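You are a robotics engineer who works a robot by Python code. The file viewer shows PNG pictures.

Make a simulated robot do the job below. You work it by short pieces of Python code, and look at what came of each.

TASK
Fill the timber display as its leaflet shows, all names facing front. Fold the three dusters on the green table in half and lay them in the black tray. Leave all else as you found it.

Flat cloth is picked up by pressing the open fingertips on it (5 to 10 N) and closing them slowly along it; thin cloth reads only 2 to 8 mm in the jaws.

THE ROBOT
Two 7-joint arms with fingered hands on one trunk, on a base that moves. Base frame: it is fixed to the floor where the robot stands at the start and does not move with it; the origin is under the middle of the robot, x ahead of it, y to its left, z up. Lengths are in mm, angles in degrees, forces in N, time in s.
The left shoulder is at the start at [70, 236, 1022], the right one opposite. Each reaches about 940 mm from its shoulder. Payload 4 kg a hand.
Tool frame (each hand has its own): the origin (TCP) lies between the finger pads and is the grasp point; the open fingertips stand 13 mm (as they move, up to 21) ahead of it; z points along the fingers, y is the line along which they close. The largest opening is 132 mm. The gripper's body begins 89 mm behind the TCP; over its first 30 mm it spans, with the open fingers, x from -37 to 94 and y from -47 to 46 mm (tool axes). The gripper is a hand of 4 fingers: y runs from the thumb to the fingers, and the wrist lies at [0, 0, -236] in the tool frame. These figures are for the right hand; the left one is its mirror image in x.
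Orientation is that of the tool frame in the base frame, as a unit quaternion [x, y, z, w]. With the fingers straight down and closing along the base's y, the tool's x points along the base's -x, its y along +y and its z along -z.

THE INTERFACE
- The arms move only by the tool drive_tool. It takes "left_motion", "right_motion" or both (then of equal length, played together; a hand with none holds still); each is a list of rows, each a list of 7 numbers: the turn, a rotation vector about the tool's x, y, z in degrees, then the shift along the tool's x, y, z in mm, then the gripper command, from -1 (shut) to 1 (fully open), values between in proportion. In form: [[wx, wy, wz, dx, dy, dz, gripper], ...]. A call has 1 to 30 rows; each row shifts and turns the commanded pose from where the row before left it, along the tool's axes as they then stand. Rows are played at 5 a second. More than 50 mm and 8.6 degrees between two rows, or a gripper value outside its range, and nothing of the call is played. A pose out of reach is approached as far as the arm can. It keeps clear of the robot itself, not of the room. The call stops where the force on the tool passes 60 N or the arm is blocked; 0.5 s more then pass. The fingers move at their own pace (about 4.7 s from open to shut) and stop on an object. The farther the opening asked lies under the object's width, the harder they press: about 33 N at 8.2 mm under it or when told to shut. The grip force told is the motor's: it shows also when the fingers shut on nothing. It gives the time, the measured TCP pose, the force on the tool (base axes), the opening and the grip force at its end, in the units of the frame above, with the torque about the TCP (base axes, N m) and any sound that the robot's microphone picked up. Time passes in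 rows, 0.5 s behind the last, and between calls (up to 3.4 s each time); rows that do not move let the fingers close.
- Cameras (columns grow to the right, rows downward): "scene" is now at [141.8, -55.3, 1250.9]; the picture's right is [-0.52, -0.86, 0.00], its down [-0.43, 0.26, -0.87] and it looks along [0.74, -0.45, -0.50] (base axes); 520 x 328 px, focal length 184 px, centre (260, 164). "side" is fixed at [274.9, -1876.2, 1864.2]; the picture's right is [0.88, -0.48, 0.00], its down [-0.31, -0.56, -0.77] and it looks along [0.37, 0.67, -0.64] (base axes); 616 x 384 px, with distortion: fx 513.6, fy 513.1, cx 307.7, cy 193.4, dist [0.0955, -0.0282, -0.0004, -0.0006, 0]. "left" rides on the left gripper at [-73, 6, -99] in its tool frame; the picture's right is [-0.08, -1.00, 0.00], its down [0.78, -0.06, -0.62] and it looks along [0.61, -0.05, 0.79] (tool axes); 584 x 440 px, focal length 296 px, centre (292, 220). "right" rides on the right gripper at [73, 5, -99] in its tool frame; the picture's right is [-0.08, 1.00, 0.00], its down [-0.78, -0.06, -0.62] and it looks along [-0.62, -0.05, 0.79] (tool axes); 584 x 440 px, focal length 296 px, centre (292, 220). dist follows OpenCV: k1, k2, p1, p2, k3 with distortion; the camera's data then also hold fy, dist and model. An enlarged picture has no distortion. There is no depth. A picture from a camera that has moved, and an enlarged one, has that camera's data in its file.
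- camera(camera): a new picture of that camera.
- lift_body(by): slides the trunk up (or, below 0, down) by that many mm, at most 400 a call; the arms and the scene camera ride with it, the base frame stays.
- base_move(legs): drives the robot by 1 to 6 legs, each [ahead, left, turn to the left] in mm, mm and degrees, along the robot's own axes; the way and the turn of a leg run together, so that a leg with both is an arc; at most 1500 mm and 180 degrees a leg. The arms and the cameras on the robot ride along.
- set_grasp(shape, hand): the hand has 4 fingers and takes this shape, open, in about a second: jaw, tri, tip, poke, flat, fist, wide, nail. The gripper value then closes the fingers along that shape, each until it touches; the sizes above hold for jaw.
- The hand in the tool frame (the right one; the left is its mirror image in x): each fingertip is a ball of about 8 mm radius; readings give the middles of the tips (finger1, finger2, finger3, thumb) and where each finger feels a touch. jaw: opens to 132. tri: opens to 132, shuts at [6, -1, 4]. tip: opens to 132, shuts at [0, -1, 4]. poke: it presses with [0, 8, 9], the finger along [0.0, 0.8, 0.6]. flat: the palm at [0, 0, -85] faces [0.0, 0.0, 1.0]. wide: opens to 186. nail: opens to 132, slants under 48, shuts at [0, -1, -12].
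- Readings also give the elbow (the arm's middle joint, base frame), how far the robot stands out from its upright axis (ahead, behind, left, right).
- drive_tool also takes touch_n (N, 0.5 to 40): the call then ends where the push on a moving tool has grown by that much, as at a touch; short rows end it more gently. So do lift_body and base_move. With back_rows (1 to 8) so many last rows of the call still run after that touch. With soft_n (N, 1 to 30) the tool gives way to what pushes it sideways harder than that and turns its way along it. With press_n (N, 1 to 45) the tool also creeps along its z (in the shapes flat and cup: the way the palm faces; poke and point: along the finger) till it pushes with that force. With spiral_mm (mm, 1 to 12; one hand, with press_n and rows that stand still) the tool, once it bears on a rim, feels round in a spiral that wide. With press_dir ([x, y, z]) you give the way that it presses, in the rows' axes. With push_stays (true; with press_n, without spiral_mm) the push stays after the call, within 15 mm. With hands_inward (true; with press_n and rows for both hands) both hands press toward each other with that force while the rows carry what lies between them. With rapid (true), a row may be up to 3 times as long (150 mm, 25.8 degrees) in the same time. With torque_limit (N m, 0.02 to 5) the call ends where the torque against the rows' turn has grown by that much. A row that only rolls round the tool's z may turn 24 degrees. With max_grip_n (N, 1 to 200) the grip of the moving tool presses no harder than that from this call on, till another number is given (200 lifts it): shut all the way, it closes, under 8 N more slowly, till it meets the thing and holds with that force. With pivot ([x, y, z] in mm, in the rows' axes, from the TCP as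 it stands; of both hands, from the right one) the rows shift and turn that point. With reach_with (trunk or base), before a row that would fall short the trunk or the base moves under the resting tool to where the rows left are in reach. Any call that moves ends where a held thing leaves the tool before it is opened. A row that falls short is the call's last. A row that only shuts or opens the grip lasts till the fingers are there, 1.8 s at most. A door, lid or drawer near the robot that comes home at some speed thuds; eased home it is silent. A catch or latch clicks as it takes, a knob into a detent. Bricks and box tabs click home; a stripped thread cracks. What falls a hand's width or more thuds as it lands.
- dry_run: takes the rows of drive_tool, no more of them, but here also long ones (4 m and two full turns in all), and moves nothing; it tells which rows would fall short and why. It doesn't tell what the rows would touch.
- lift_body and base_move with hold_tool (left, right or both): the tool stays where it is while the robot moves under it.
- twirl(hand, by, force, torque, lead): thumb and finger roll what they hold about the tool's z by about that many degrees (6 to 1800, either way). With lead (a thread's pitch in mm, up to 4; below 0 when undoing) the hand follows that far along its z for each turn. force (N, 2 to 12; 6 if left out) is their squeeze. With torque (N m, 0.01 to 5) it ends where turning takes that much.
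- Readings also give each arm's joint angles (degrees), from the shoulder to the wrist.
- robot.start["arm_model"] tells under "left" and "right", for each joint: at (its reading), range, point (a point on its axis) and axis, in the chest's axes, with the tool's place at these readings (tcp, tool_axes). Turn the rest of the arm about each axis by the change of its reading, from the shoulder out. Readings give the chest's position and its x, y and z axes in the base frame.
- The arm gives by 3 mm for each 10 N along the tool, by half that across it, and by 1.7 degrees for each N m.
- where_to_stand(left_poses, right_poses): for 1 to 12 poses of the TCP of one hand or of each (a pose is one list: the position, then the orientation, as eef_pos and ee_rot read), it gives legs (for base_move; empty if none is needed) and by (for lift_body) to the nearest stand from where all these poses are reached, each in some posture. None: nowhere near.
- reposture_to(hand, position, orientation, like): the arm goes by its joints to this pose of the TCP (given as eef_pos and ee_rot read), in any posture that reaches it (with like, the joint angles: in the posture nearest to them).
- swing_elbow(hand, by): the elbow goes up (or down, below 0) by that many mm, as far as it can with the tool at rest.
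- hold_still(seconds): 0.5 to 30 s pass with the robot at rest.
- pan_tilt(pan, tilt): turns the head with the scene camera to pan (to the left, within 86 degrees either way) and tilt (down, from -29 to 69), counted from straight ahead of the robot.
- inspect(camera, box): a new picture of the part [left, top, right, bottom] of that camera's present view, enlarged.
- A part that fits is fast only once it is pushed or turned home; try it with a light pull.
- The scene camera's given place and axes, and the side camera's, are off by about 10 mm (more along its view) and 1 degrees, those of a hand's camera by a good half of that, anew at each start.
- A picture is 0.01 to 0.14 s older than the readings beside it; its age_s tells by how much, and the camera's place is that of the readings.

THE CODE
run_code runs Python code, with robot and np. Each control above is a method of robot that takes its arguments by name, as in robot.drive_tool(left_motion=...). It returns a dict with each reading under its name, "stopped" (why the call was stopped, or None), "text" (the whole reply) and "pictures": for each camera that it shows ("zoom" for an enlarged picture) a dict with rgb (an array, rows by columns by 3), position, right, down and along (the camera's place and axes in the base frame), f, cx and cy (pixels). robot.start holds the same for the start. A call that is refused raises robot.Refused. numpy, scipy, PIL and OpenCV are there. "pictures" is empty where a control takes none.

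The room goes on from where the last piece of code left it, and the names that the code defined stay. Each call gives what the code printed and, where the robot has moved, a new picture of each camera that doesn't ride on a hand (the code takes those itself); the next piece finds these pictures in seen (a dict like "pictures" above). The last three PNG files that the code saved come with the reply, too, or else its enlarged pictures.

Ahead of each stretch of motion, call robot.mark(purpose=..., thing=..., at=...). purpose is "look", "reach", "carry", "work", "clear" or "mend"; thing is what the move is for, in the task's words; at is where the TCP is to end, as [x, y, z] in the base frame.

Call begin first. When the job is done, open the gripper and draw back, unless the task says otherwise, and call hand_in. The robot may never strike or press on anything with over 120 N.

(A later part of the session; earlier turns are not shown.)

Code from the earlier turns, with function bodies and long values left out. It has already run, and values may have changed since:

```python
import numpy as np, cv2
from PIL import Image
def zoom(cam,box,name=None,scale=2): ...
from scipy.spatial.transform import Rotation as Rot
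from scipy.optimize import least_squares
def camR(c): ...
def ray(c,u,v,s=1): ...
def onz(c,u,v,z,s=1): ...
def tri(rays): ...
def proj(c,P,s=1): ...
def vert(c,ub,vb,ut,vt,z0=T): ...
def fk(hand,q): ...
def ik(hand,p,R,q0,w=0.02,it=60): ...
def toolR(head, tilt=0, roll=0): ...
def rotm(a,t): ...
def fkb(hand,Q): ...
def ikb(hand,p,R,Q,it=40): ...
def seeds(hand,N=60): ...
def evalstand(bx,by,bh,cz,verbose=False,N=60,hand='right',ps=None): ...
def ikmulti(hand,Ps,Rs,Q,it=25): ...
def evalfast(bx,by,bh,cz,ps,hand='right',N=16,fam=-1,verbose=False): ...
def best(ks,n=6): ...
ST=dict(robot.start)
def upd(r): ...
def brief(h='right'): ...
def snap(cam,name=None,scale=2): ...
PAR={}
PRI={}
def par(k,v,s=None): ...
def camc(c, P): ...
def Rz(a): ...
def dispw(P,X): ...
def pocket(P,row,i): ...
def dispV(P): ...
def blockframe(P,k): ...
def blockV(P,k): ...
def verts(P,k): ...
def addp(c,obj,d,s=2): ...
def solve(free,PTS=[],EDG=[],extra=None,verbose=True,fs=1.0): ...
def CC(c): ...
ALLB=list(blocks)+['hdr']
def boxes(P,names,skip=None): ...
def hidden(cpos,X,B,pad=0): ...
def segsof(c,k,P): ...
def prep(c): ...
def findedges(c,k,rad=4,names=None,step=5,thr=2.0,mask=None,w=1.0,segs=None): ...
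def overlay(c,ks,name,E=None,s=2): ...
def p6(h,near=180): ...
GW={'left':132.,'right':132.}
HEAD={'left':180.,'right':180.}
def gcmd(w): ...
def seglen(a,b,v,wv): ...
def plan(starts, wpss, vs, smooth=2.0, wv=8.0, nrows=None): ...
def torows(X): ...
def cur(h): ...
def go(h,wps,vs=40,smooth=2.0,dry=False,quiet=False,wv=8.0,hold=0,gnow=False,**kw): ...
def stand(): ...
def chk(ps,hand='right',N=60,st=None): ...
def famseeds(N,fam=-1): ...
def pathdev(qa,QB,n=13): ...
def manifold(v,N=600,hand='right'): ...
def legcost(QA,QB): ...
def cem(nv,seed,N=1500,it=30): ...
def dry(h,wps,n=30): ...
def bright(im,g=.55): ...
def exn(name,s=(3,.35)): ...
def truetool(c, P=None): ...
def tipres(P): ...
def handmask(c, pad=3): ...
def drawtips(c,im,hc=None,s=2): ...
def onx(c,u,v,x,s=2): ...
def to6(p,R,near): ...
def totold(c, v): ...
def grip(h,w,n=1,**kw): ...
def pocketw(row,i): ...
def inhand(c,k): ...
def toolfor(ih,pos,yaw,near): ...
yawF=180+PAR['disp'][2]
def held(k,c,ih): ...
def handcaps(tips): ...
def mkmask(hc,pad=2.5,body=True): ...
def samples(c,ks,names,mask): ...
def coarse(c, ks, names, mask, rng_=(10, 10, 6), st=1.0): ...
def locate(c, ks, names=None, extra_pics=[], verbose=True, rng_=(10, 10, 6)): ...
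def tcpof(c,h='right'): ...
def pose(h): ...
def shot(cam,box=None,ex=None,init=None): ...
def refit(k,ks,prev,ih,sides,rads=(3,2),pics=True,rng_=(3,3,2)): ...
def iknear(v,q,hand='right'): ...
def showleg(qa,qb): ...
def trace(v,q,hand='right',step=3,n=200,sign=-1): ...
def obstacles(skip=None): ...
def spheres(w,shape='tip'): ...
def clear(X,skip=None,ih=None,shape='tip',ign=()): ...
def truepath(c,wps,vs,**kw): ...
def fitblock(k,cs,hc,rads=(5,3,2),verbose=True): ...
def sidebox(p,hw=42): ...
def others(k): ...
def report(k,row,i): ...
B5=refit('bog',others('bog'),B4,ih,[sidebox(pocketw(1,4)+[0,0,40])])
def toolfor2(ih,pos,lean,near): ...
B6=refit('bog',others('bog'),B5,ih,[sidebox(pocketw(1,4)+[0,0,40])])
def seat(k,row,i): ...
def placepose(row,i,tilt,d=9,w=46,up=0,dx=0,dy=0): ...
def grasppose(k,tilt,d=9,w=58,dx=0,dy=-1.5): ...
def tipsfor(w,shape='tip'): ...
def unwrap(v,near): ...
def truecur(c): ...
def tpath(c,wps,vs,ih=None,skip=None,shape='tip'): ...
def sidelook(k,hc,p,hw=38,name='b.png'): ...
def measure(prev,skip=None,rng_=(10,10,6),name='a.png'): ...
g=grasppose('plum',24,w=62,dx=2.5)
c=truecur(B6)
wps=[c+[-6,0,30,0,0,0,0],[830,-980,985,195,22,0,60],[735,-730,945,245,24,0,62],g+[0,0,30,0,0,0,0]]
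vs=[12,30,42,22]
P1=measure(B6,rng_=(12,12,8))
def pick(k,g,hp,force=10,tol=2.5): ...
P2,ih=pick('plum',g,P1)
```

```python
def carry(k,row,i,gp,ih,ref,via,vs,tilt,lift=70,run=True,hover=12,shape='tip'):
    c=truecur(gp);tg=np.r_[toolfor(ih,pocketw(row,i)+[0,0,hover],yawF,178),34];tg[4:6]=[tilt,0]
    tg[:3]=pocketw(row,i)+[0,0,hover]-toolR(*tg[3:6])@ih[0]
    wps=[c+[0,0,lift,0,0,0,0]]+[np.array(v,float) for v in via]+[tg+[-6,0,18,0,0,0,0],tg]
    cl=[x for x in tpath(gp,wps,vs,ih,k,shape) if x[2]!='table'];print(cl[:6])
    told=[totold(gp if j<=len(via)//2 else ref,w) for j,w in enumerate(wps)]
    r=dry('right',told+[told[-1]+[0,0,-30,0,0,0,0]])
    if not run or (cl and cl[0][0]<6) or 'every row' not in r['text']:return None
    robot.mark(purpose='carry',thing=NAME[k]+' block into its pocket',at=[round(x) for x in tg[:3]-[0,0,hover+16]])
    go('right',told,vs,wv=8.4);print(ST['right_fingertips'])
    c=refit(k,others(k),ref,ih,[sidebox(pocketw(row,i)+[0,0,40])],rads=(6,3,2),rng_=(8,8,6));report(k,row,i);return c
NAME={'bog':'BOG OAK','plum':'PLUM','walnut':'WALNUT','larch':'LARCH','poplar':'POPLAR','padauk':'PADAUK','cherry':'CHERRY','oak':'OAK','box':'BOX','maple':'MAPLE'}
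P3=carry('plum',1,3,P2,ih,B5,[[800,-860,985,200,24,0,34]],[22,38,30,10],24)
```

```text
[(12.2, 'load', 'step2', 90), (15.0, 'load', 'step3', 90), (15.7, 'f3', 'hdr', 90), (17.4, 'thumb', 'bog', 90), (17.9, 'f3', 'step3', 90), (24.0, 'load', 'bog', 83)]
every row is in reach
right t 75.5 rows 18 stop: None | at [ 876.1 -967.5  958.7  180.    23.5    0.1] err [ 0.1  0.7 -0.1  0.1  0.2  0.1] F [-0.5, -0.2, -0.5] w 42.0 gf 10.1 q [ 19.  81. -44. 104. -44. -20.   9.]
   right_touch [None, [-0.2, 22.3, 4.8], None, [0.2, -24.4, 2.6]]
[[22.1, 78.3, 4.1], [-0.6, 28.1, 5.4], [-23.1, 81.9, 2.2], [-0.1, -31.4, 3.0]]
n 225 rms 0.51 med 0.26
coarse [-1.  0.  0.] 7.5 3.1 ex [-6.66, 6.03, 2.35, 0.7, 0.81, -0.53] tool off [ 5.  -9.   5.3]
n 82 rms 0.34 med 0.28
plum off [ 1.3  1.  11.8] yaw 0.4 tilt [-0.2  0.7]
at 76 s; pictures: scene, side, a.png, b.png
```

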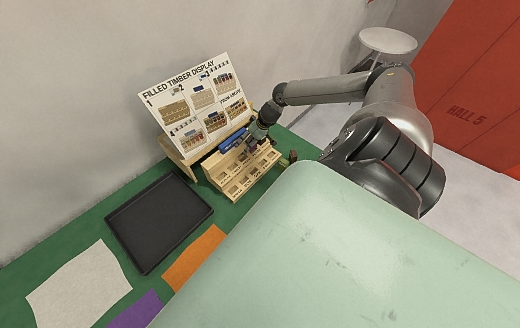

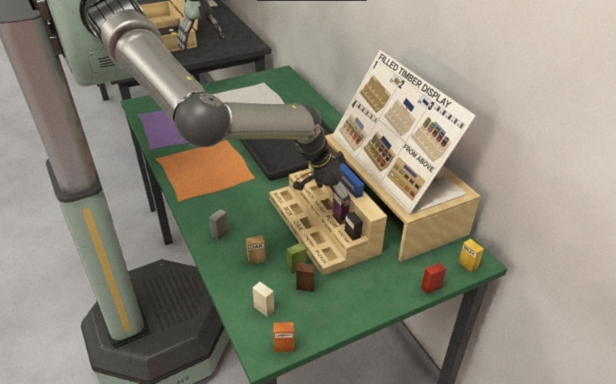

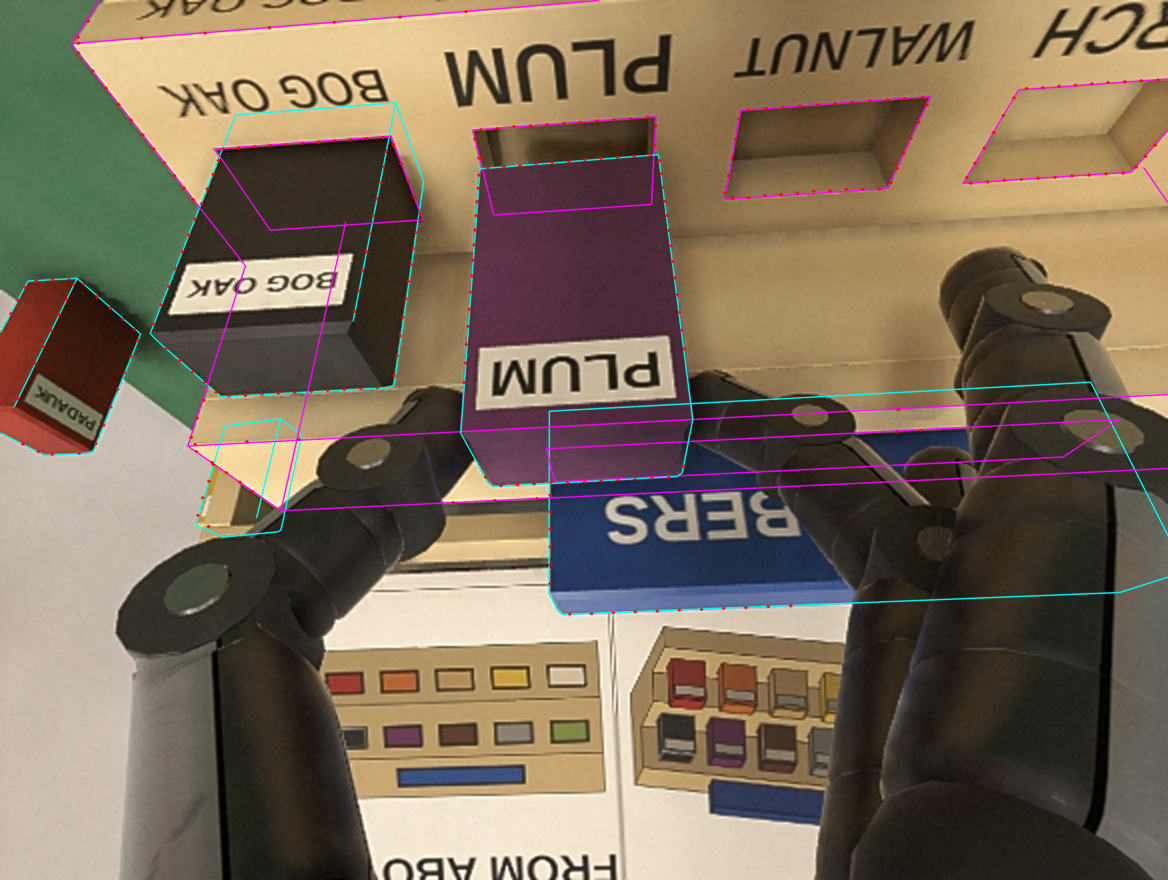

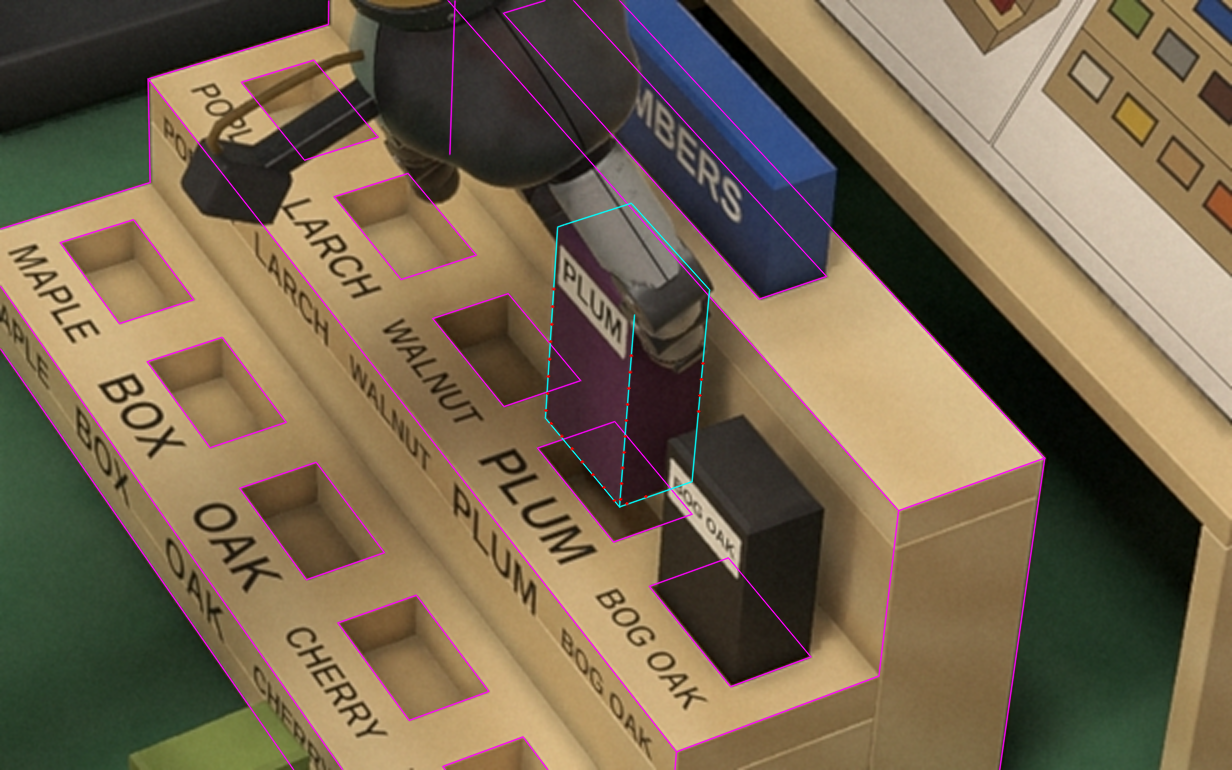

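```python
def insert(k,row,i,hp,lean=0.8,shape='tip'):
    pk=pocketw(row,i);ih=inhand(hp,k);sb=[sidebox(pk+[0,0,40])]
    go('right',[[*totold(hp,toolfor2(ih,pk+[0,0,3.5],0,178)),34]],4,smooth=1.5)
    c=refit(k,others(k),hp,ih,sb,pics=False);d=report(k,row,i);ih=inhand(c,k)
    assert np.abs(d[:2]).max()<2 and d[2]>1,'off'
    ws=[toolfor2(ih,pk+[0,0,1],0,178),toolfor2(ih,pk+[0,0,-6],lean,178),toolfor2(ih,pk+[.1,0,-18],lean,178)]
    print(clear([np.r_[toolfor2(ih,pk+[0,0,-16],lean,178),46]],k,shape=shape)[:4]);z0=cur('right')[2]
    go('right',[[*totold(c,w),34] for w in ws],[2.5,3,4],smooth=1,touch_n=3)
    print('down',round(z0-cur('right')[2]-d[2],1),'below the rim')
    c2=refit(k,others(k),c,ih,sb);report(k,row,i);return c2
P4=insert('plum',1,3,P3)
```

```text
right t 76.6 rows 4 stop: None | at [ 873.9 -968.   951.   179.2   24.4   -0.3] err [ 0.1  0.6  0.7 -0.2  0.2 -0.2] F [0.1, -0.2, -0.4] w 42.0 gf 9.8 q [ 18.  81. -45. 104. -40. -20.   9.]
   right_touch [None, [-0.1, 22.0, 5.3], None, [0.0, -24.3, 3.2]]
n 224 rms 0.53 med 0.28
coarse [-1.  0.  0.] 7.5 4.6 ex [-6.77, 6.33, 2.53, 0.68, 0.77, -0.51] tool off [ 5.1 -9.1  5.4]
n 81 rms 0.30 med 0.22
plum off [0.3 0.7 4.4] yaw -0.2 tilt [ 0.2 -0. ]
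[(3.9, 'thumb', 'bog', 0), (4.1, 'f3', 'step3', 0), (18.0, 'f3', 'hdr', 0), (24.6, 'f2', 'step3', 0)]
right t 78.4 rows 8 stop: None | at [ 872.9 -969.3  930.1  179.9   24.8    0. ] err [ 0.2 -0.9  1.5  0.3 -0.4  0.1] F [0.1, 0.5, 2.2] w 42.0 gf 9.4 q [ 16.  79. -46. 102. -37. -20.   6.]
   right_touch [None, [0.0, 22.8, 5.6], None, [0.0, -23.0, 3.1]]
down 16.5 below the rim
n 221 rms 0.74 med 0.39
coarse [0. 1. 0.] 7.4 4.4 ex [-6.91, 6.0, 2.58, 0.7, 0.84, -0.44] tool off [ 5.1 -9.3  5.2]
n 46 rms 0.51 med 0.23
plum off [ -0.7  -0.9 -16.5] yaw 0.5 tilt [0. 0.]
at 78 s; pictures: scene, side, a.png, b.png
```

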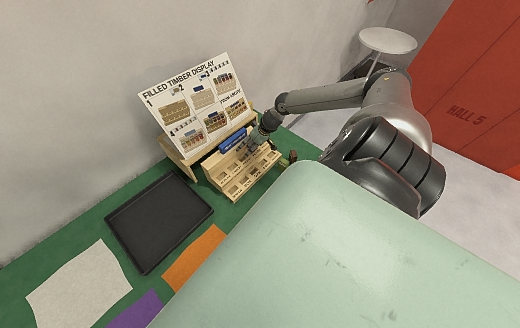

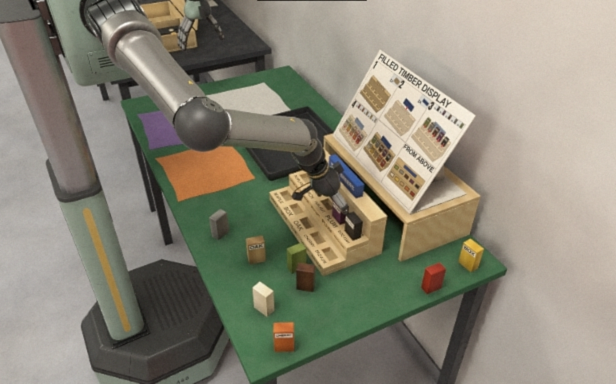

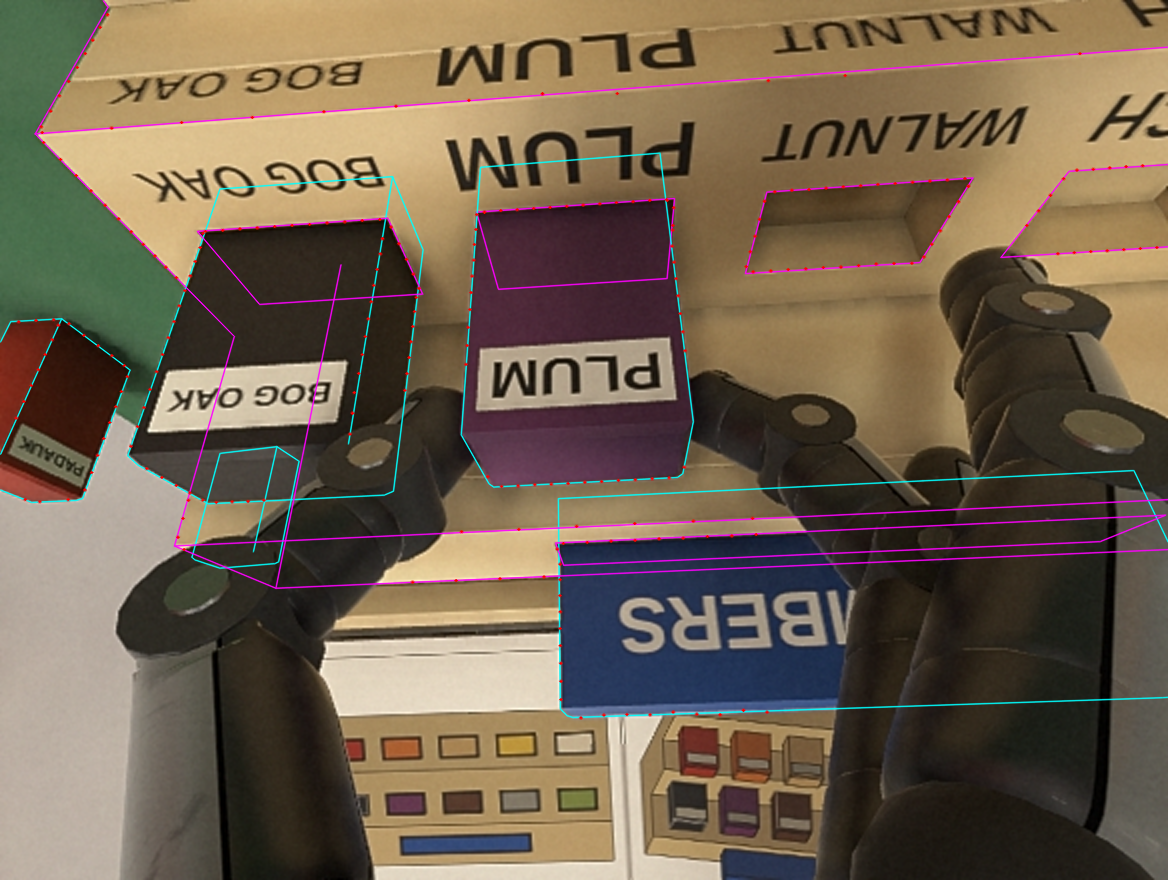

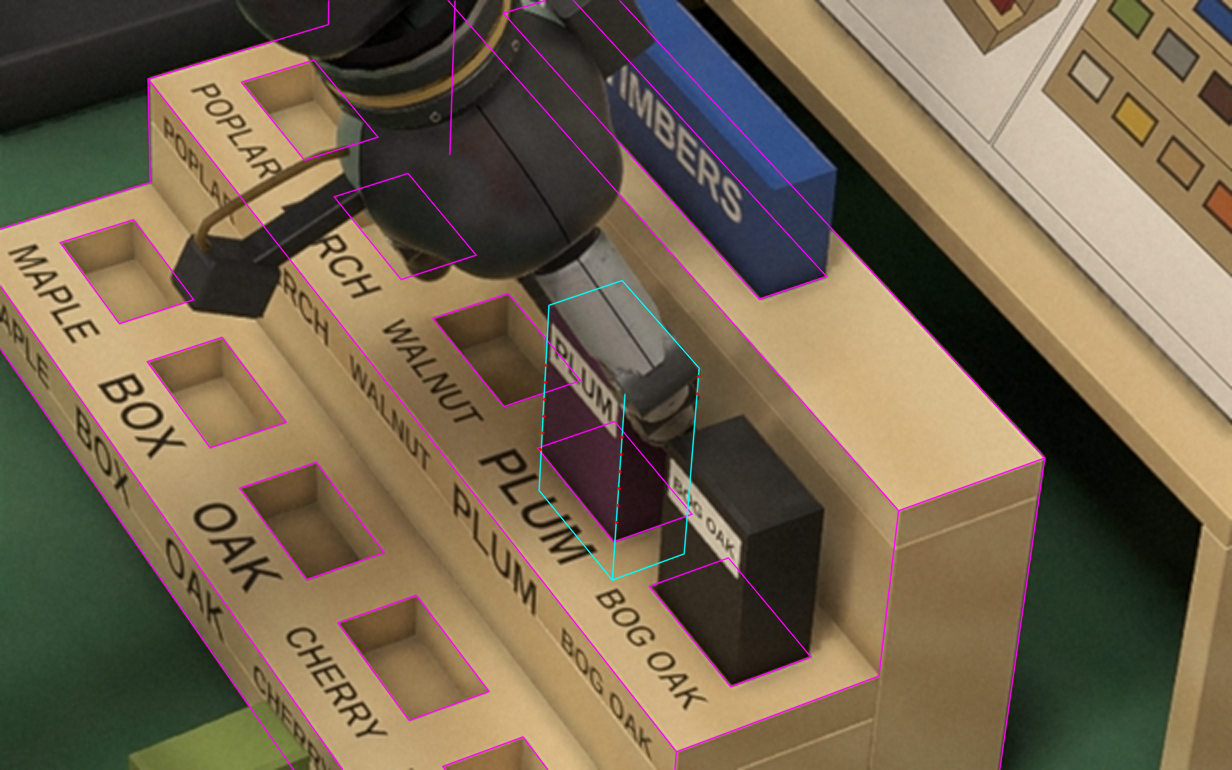

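```python
def nextblock(k,prev,tilt,via,vs,ref=None,dx=2.5,run=True,head=None,rise=30,hov=32,openw=52,minc=1.5,ign=()):
    g=grasppose(k,tilt,w=62,dx=dx);g=unwrap(g,head if head is not None else g[3]);c=truecur(prev);c[6]=openw
    wps=[c+[-5,0,rise,0,0,0,0]]+[np.array(v,float) for v in via]+[g+[0,0,hov,0,0,0,0]]
    X=plan([c],[wps+[g]],vs+[10],nrows=120,wv=8.4)[0];cl=clear(X[3:],None,None);print(cl[:7])
    told=[totold(prev if j==0 else (ref or prev),w) for j,w in enumerate(wps)]
    r=dry('right',told+[totold(ref or prev,g)])
    if not run or 'every row' not in r['text']:return None,g
    if GW['right']<openw-1:
        robot.mark(purpose='clear',thing='the block just set in its pocket',at=[round(x) for x in wps[0][:3]]);grip('right',openw,2)
    robot.mark(purpose='reach',thing=NAME[k]+' block',at=[round(x) for x in g[:3]])
    go('right',told,vs,wv=8.4)
    p=measure(ref or prev,rng_=(12,12,8));print('err',to6(*truetool(p),g[3])-wps[-1][:6]);return p,g
seat('plum',1,3)
via=[[810,-1000,985,140,24,0,60],[715,-1090,935,60,24,0,62]]
W1,g=nextblock('walnut',P4,24,via,[12,30,35,20],run=False)
chk({'w':g[:6],'wh':g[:6]+[0,0,60,0,0,0]});
```

```text
[(0.4, 'f2', 'plum', 5), (0.4, 'thumb', 'bog', 0), (4.0, 'thumb', 'plum', 5), (4.4, 'f3', 'step3', 0), (7.2, 'f2', 'walnut', 107), (7.2, 'thumb', 'walnut', 108), (14.1, 'f1', 'bog', 69)]
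every row is in reach
w [  75.5   67.5 -122.9   80.8  -63.7  -11.9  148. ] 20 [  605.1 -1030.7  1367.4]
wh [  91.4   72.1 -131.8   89.2  -70.3  -11.5  149.8] 14 [  586.7 -1043.2  1405.6]
at 78 s; pictures: scene, side
```

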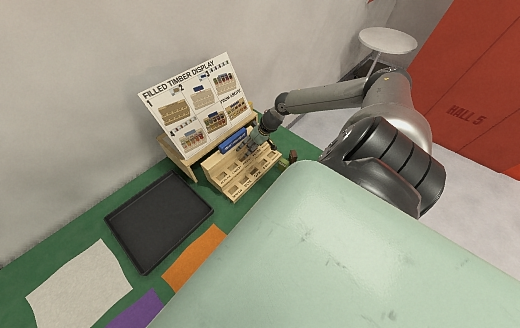

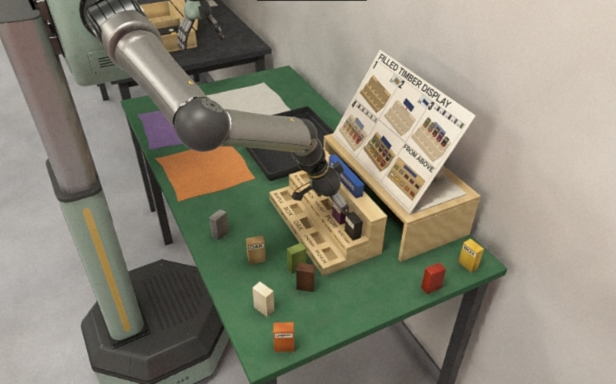

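```python
def release(thing,w=52,dy=1.0):
    robot.mark(purpose='clear',thing=thing,at=[round(x) for x in cur('right')[:3]+[-5,0,30]])
    r=upd(robot.drive_tool(right_motion=[[0,0,0,0,0,0,gcmd(w)],[0,0,0,0,dy,0,gcmd(w)]]));GW['right']=w
    print('open',ST['right_grip_width'],ST['right_ft_force'],ST['right_fingertips'],ST.get('right_touch') if 'right_touch' in r else None)
release('PLUM block')
W1,g=nextblock('walnut',P4,24,via,[12,30,35,20])
zoom(*sidebox(pocketw(1,3)+[0,0,30],60),'b.png');
```

```text
open 51.3 [0.0, -0.1, 0.0] [[22.8, 89.5, -2.0], [0.4, 32.9, 5.5], [-22.6, 91.3, -3.2], [0.2, -34.6, 2.9]] None
[(0.6, 'thumb', 'bog', 0), (1.2, 'f2', 'plum', 4), (3.2, 'thumb', 'plum', 3), (4.5, 'f3', 'step3', 0), (7.2, 'f2', 'walnut', 107), (7.2, 'thumb', 'walnut', 108), (14.1, 'f1', 'bog', 69)]
every row is in reach
right t 84.8 rows 21 stop: None | at [  708.  -1084.6   900.6    50.7    24.2     0.1] err [ 0.1  0.7 -1.6 -0.4 -0.2 -0.5] F [0.1, 0.0, 0.6] w 60.6 gf 0.1 q [ 35.  72. -62.  84. -82. -28. 142.]
n 139 rms 0.70 med 0.19
coarse [-12.  12.   4.] 5.2 1.7 ex [8.14, 5.38, 1.75, -0.33, -0.04, -1.94] tool off [ 3.4 -8.3  3.5]
err [-1.5  1.6 -3.3 -0.8 -0.  -1.8]
at 85 s; pictures: scene, side, a.png, b.png
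```

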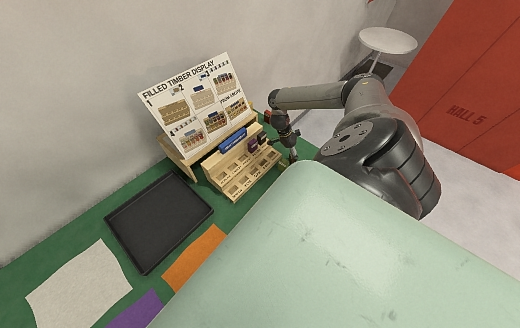

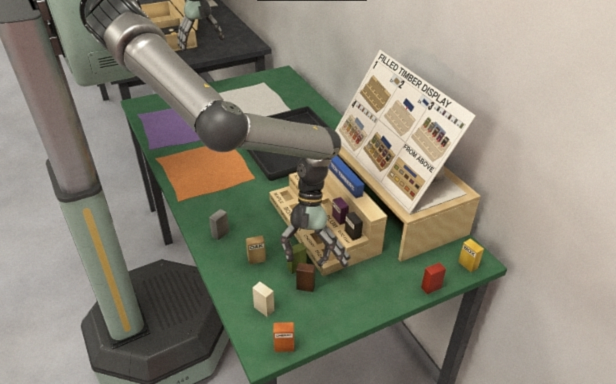

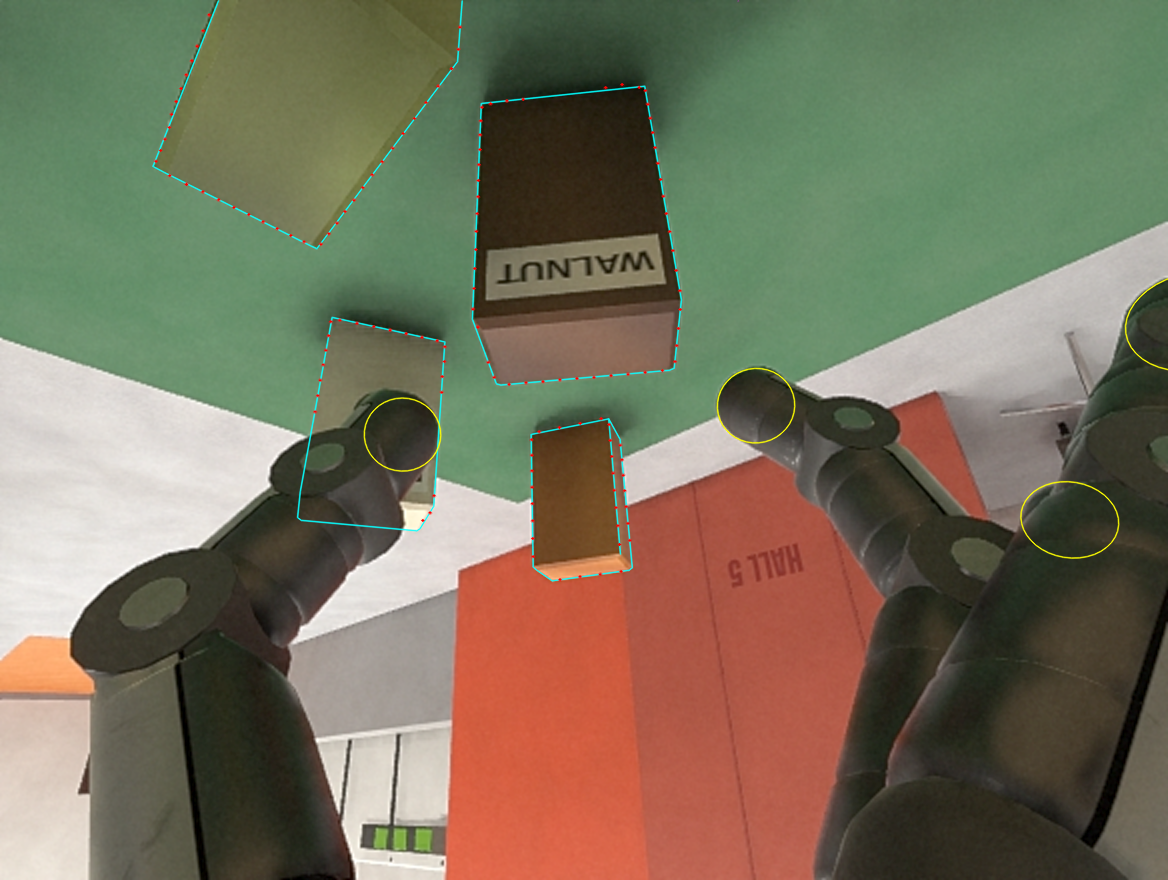

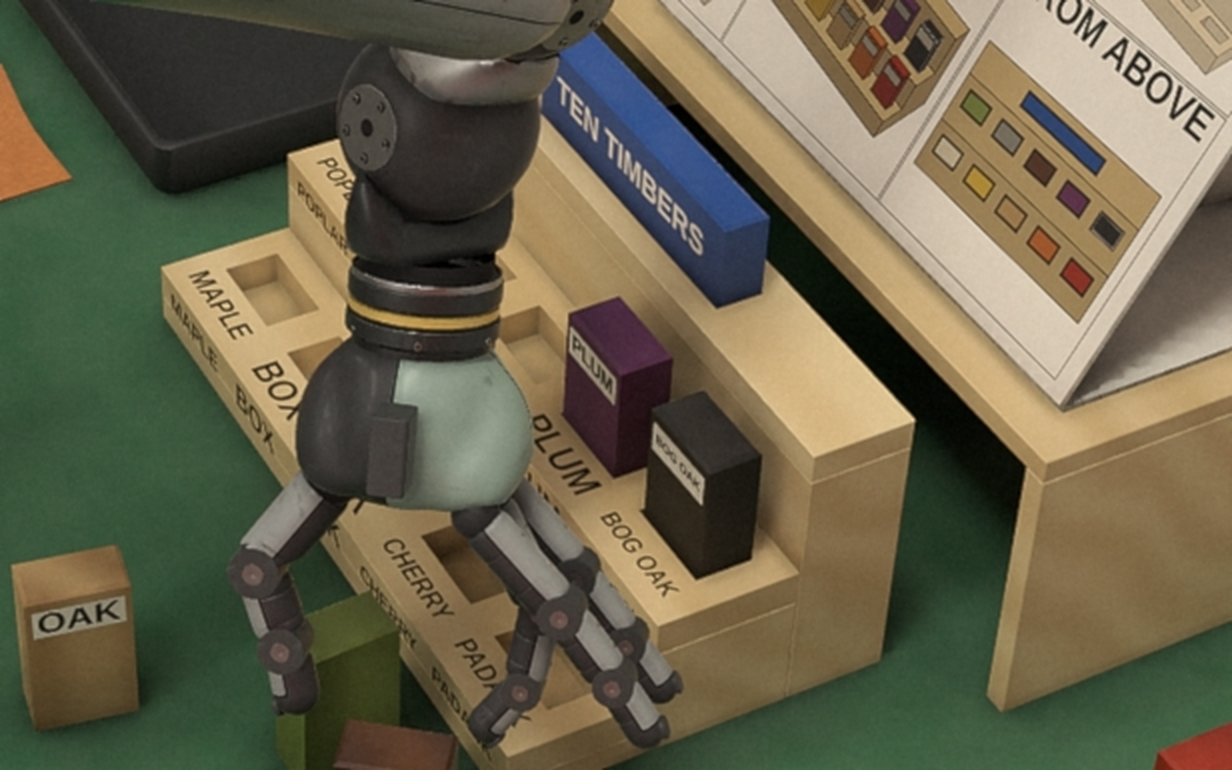

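```python
_shot=shot
def shot(cam,box=None,ex=None,init=None):
    c=_shot(cam,box,ex,None)
    if init is not None and cam in('left','right'):
        pt,Rt=truetool(init);p,R=init['tcp'];M=Rt@R.T;pn,Rn=c['tcp']
        def f(x):
            a,B=truetool(c,{**PAR,c['ex']:x});return np.r_[a-(pn+pt-p),100*Rot.from_matrix(B@(M@Rn).T).as_rotvec()]
        PAR[c['ex']]=least_squares(f,np.zeros(6)).x;PRI[c['ex']]=(PAR[c['ex']].copy(),PRI[c['ex']][1])
    return c
W2,ih=pick('walnut',g,W1)
W3=carry('walnut',1,2,W2,ih,P3,[[745,-1020,1000,95,24,0,34],[830,-925,1000,165,24,0,34]],[22,30,35,30,10],24,lift=85)
```

```text
right t 86.3 rows 5 stop: None | at [  709.5 -1086.3   872.1    51.5    24.5     2.2] err [-0.1 -0.   0.1  0.   0.2  0.3] F [-0.3, -0.6, -0.1] w 60.6 gf 0.1 q [ 35.  68. -63.  77. -80. -28. 137.]
n 165 rms 0.44 med 0.20
coarse [0. 0. 0.] 7.4 4.5 ex [8.07, 5.57, 1.62, -0.37, -0.05, -1.97] tool off [ 3.5 -8.3  3.4]
grasp err [ 0.  -0.   0.   0.   0.2  0.2]
right t 87.8 stop None w 41.5 gf 10.0 F [-0.3, -0.3, -0.2] tips [[22.8, 89.4, -2.1], [0.5, 28.1, 5.1], [-23.6, 86.4, -1.4], [-0.1, -29.1, 3.0]] [('right_touch', [None, [-0.2, 23.4, 4.8], None, [0.0, -22.5, 2.4]])]
n 49 rms 0.39 med 0.10
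in hand [26.5 -1.3 68.8] [  709.1 -1096.8   801.9    49.8    -0.     -0. ]
[(12.3, 'load', 'step2', 90), (14.0, 'load', 'plum', 75), (15.0, 'f3', 'hdr', 90), (15.2, 'load', 'step3', 90), (17.6, 'thumb', 'plum', 90), (17.7, 'f3', 'step3', 90)]
every row is in reach
right t 92.9 rows 24 stop: None | at [ 876.4 -897.6  960.8  179.2   23.6   -0.4] err [-0.9  0.6  2.  -0.3  0.3 -0.5] F [-0.3, -0.2, -0.3] w 41.2 gf 10.0 q [  69.   78. -100.  111.  -40.  -25.   23.]
   right_touch [None, [-0.3, 22.9, 4.5], None, [-0.7, -23.0, 2.8]]
[[23.2, 78.3, 2.3], [0.5, 28.1, 5.1], [-23.1, 78.3, 3.7], [-0.1, -29.1, 3.0]]
n 217 rms 0.92 med 0.44
coarse [-1. -2.  2.] 6.6 3.1 ex [-3.19, 5.49, 3.48, 0.63, 1.2, -0.75] tool off [ 5.8 -6.4  4.2]
n 85 rms 0.60 med 0.32
walnut off [-0.2  4.8 12.6] yaw -0.2 tilt [0.7 0.8]
at 93 s; pictures: scene, side, a.png, b.png
```

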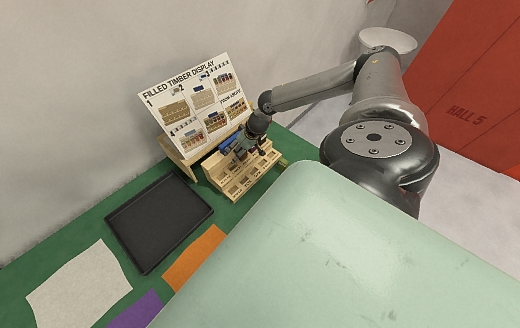

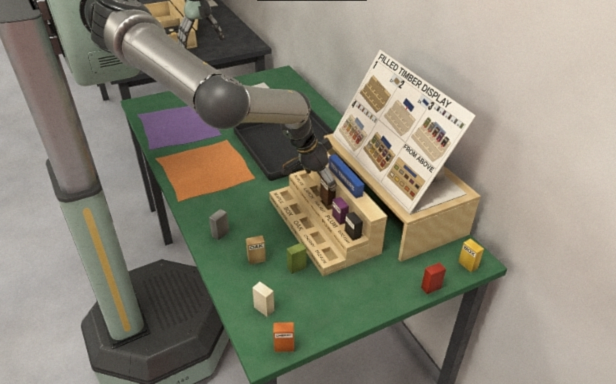

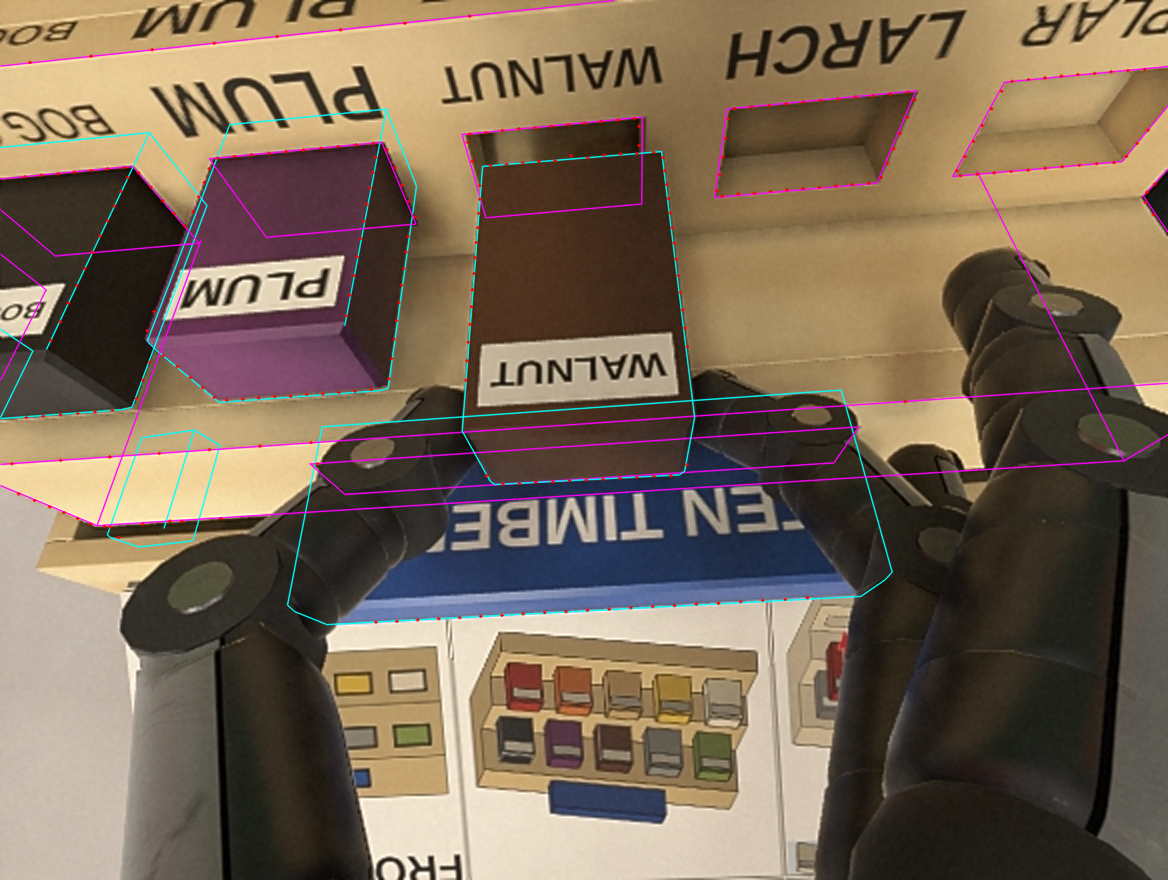

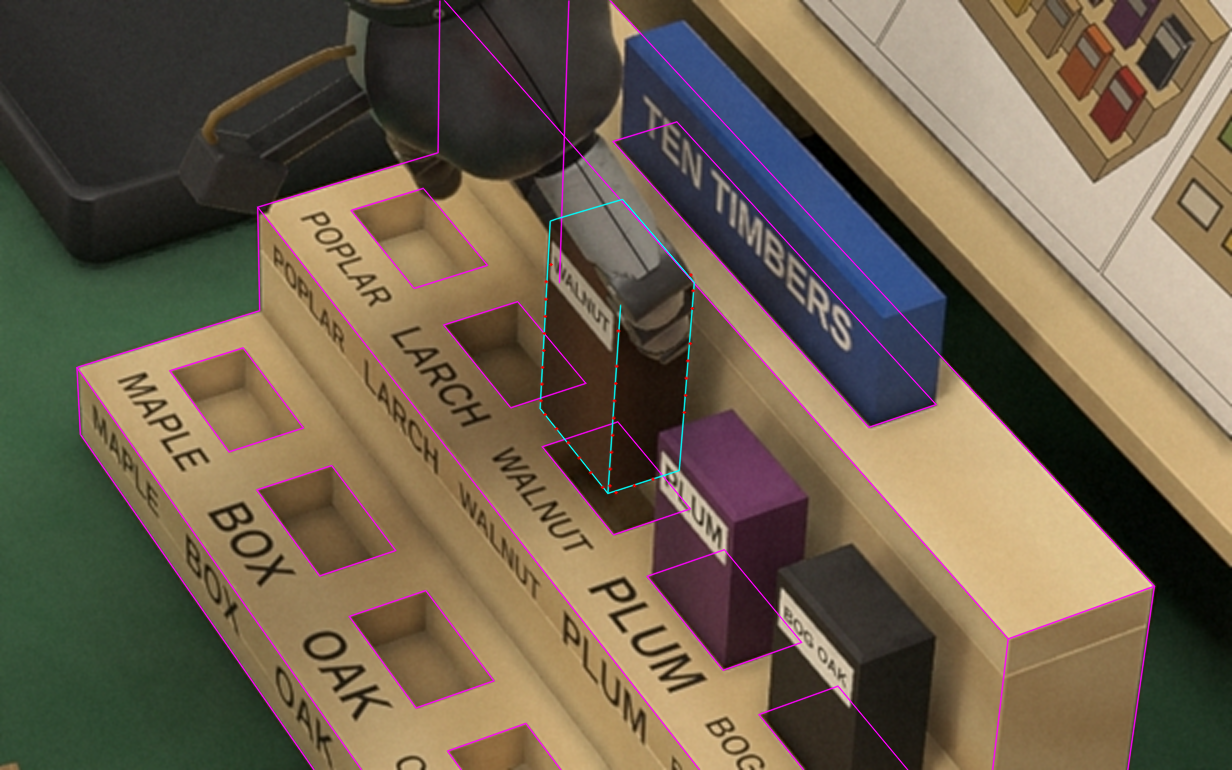

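```python
SEAT={'bog':(1,4),'plum':(1,3)}
def seat(k,row,i):
    SEAT[k]=(row,i);par(k,np.r_[pocketw(row,i)+[0,0,-16],yawF,0,0],[1,1,.3,1,.2,.2])
for k,v in list(SEAT.items()):seat(k,*v)
par('hdr',PAR['hdr'],[1,1,1,.3,.3,.3])
def polish(c,sides,k=None):
    ks=[x for x in list(SEAT)+['hdr'] if x!=k]
    for rad in(3,2):
        m=mkmask(c);E=[e for x in others(k) for e in findedges(c,x,rad,mask=m,w=1.5,step=8)]+[e for s_ in sides for x in ks for e in findedges(s_,x,rad,mask=m,w=1.5,step=8)]
        solve([c['ex']]+[x for x in ks if any(e[1]==x for e in E)],[],E,fs=.7,verbose=rad==2)
    for x in SEAT:
        if x!=k:report(x,*SEAT[x])
sd=shot(*sidebox(pocketw(1,3)+[0,0,40],50));polish(W3,[sd],'walnut');fitblock('walnut',[W3,sd],W3,(3,2));report('walnut',1,2)
W4=insert('walnut',1,2,W3)
```

```text
n 302 rms 0.47 med 0.19
bog off [  0.8  -1.1 -16.4] yaw 0.8 tilt [-0. -0.]
plum off [ -0.6  -1.  -16.2] yaw -0.3 tilt [ 0.  -0.1]
n 75 rms 0.36 med 0.16
walnut off [-0.5  4.1 13. ] yaw -0.1 tilt [0.9 0.4]
right t 94.0 rows 4 stop: None | at [ 875.9 -900.6  950.2  179.6   23.7    0.7] err [-0.4 -0.1 -1.1  0.  -0.3  0.1] F [-0.3, -0.5, 0.0] w 41.2 gf 10.1 q [  68.   78. -100.  110.  -38.  -26.   22.]
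   right_touch [None, [-0.3, 22.7, 4.9], None, [0.3, -23.5, 2.9]]
n 219 rms 0.42 med 0.20
coarse [0. 0. 0.] 7.7 4.4 ex [-5.02, 5.66, 3.46, 0.58, 0.98, -0.83] tool off [ 5.7 -7.7  4.3]
n 70 rms 0.36 med 0.21
walnut off [-1.  -0.5  2.4] yaw -0.1 tilt [-0.2  0.5]
[(2.4, 'f3', 'step3', 0), (4.5, 'thumb', 'plum', 0), (17.7, 'f3', 'hdr', 0), (23.4, 'f2', 'step3', 0)]
right t 95.7 rows 7 stop: None | at [ 876.1 -900.3  931.2  179.8   25.3    0.4] err [0.9 0.1 1.5 0.2 0.2 0. ] F [0.0, -0.4, 1.8] w 41.2 gf 10.2 q [  65.   77. -101.  109.  -32.  -27.   19.]
   right_touch [None, [0.8, 22.6, 5.5], None, [0.2, -22.8, 2.9]]
down 16.6 below the rim
n 217 rms 0.54 med 0.21
coarse [0. 0. 0.] 7.6 4.4 ex [-5.51, 5.69, 3.76, 0.58, 1.0, -0.75] tool off [ 5.8 -8.3  4.3]
n 48 rms 0.49 med 0.25
walnut off [  0.1  -0.4 -16.5] yaw 0.4 tilt [-0.1 -0.1]
at 96 s; pictures: scene, side, a.png, b.png
```

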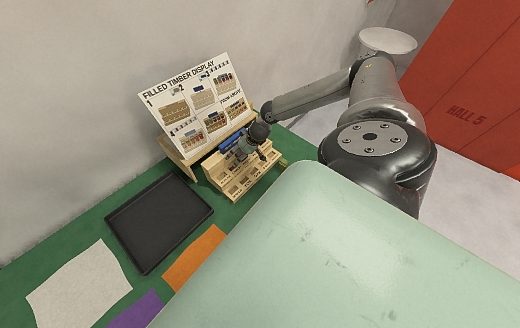

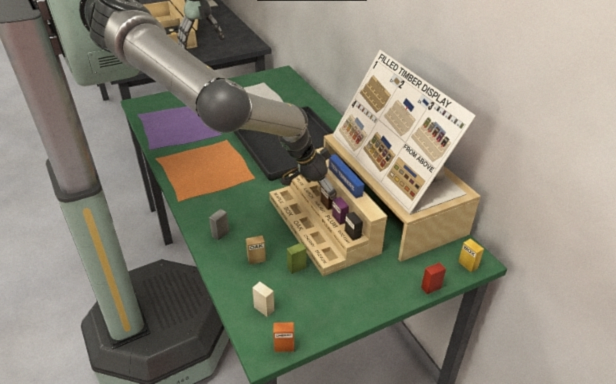

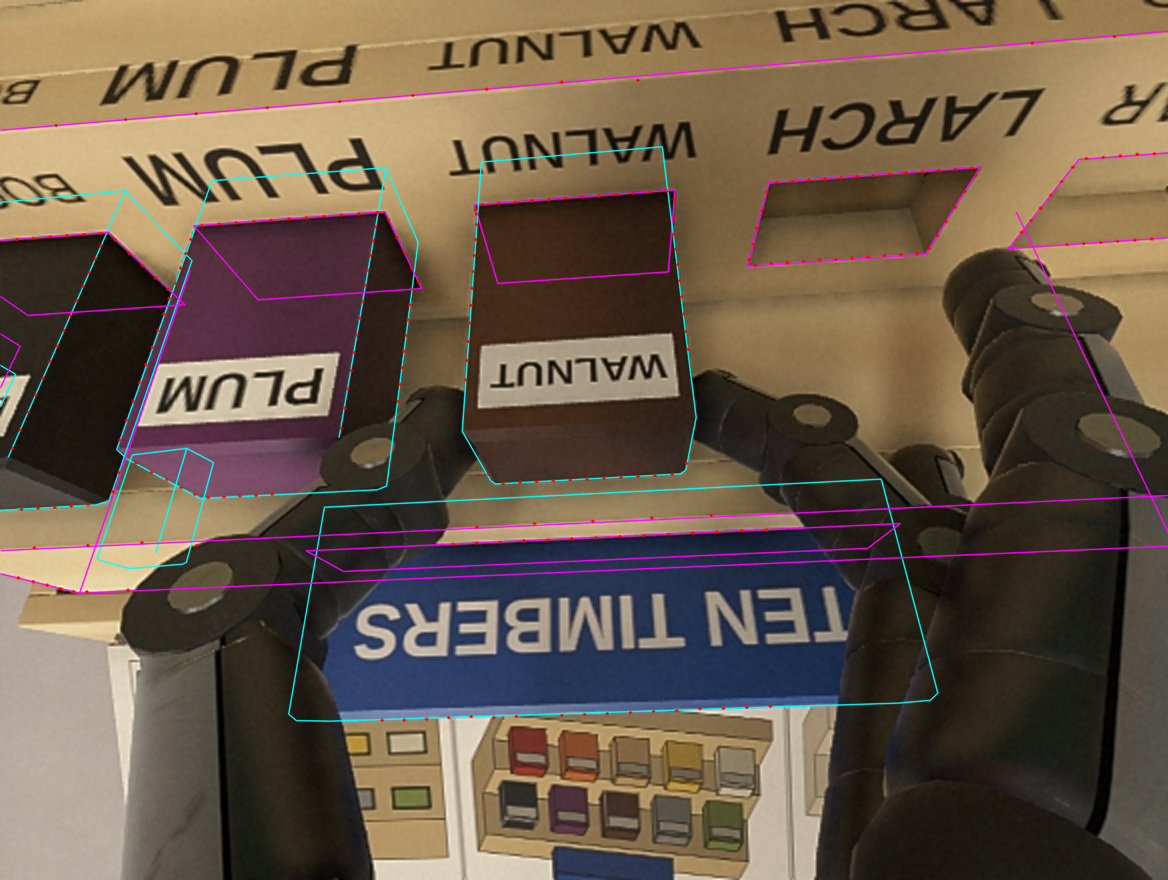

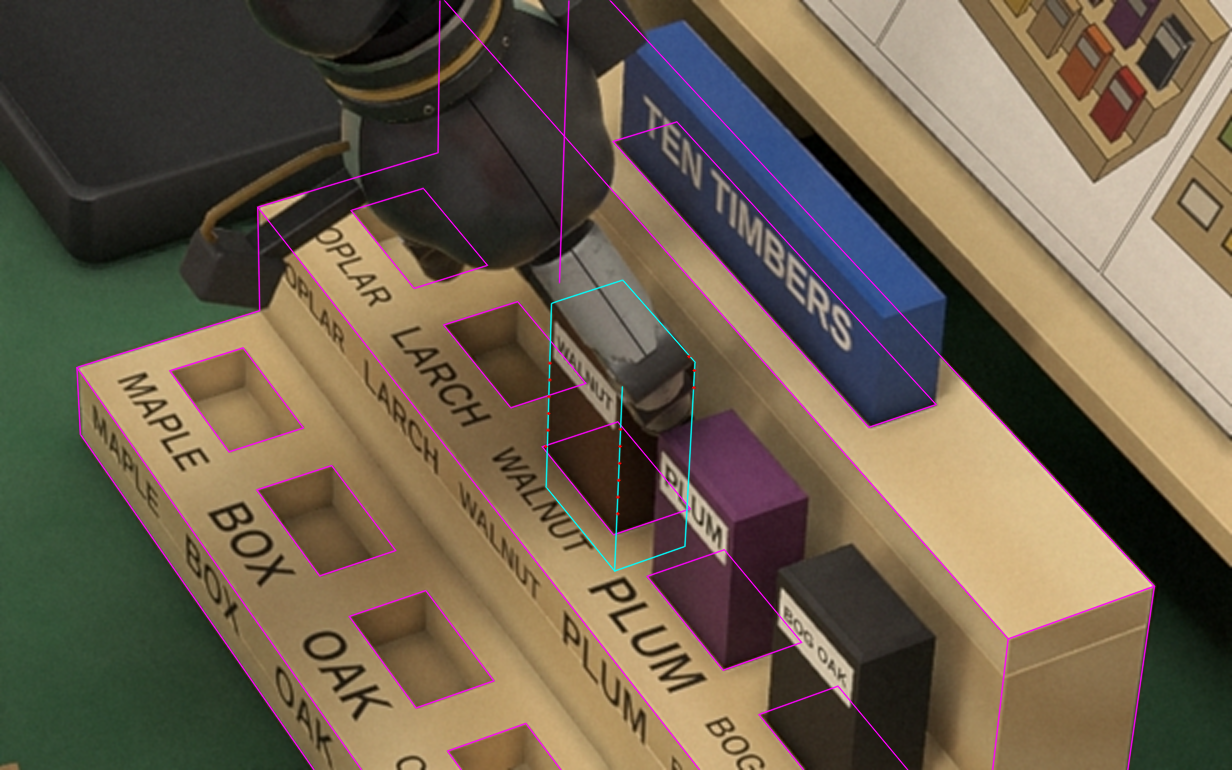

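```python
seat('walnut',1,2)
via=[[800,-870,975,160,24,0,60],[640,-810,915,120,24,0,62]]
_,g=nextblock('larch',W4,24,via,[12,30,35,18],run=False,hov=26)
chk({'l':g[:6],'lh':g[:6]+[0,0,30,0,0,0],'lh2':g[:6]+[60,0,60,10,0,0]});
```

```text
[(0.5, 'f2', 'walnut', 7), (1.5, 'thumb', 'plum', 0), (1.7, 'f3', 'step3', 0), (3.9, 'thumb', 'walnut', 7), (7.2, 'f2', 'larch', 104), (7.2, 'thumb', 'larch', 105), (17.0, 'f3', 'hdr', 0)]
right hand would fall short: row 24, 25, 26, 27, 28 (row 24: joint 5, 7 at its end (1 is at the shoulder); short by 11.0 mm and 2.0 degrees; another posture of the arm reaches the last pose; with reach_with the robot looks for a place from which the rows are in reach)
l [  34.    58.7 -124.2  131.    55.1  -90.3   26. ] 13 [  556.4 -1003.7  1245.5]
lh [  22.    66.9 -103.8  137.4   28.7  -91.7   39.7] 7 [  512.3 -1028.1  1267.9]
lh2 [  54.3   56.2 -139.6  138.3   76.6  -94.6    1. ] 6 [ 614.1 -997.2 1281.4]
at 96 s; pictures: scene, side
```

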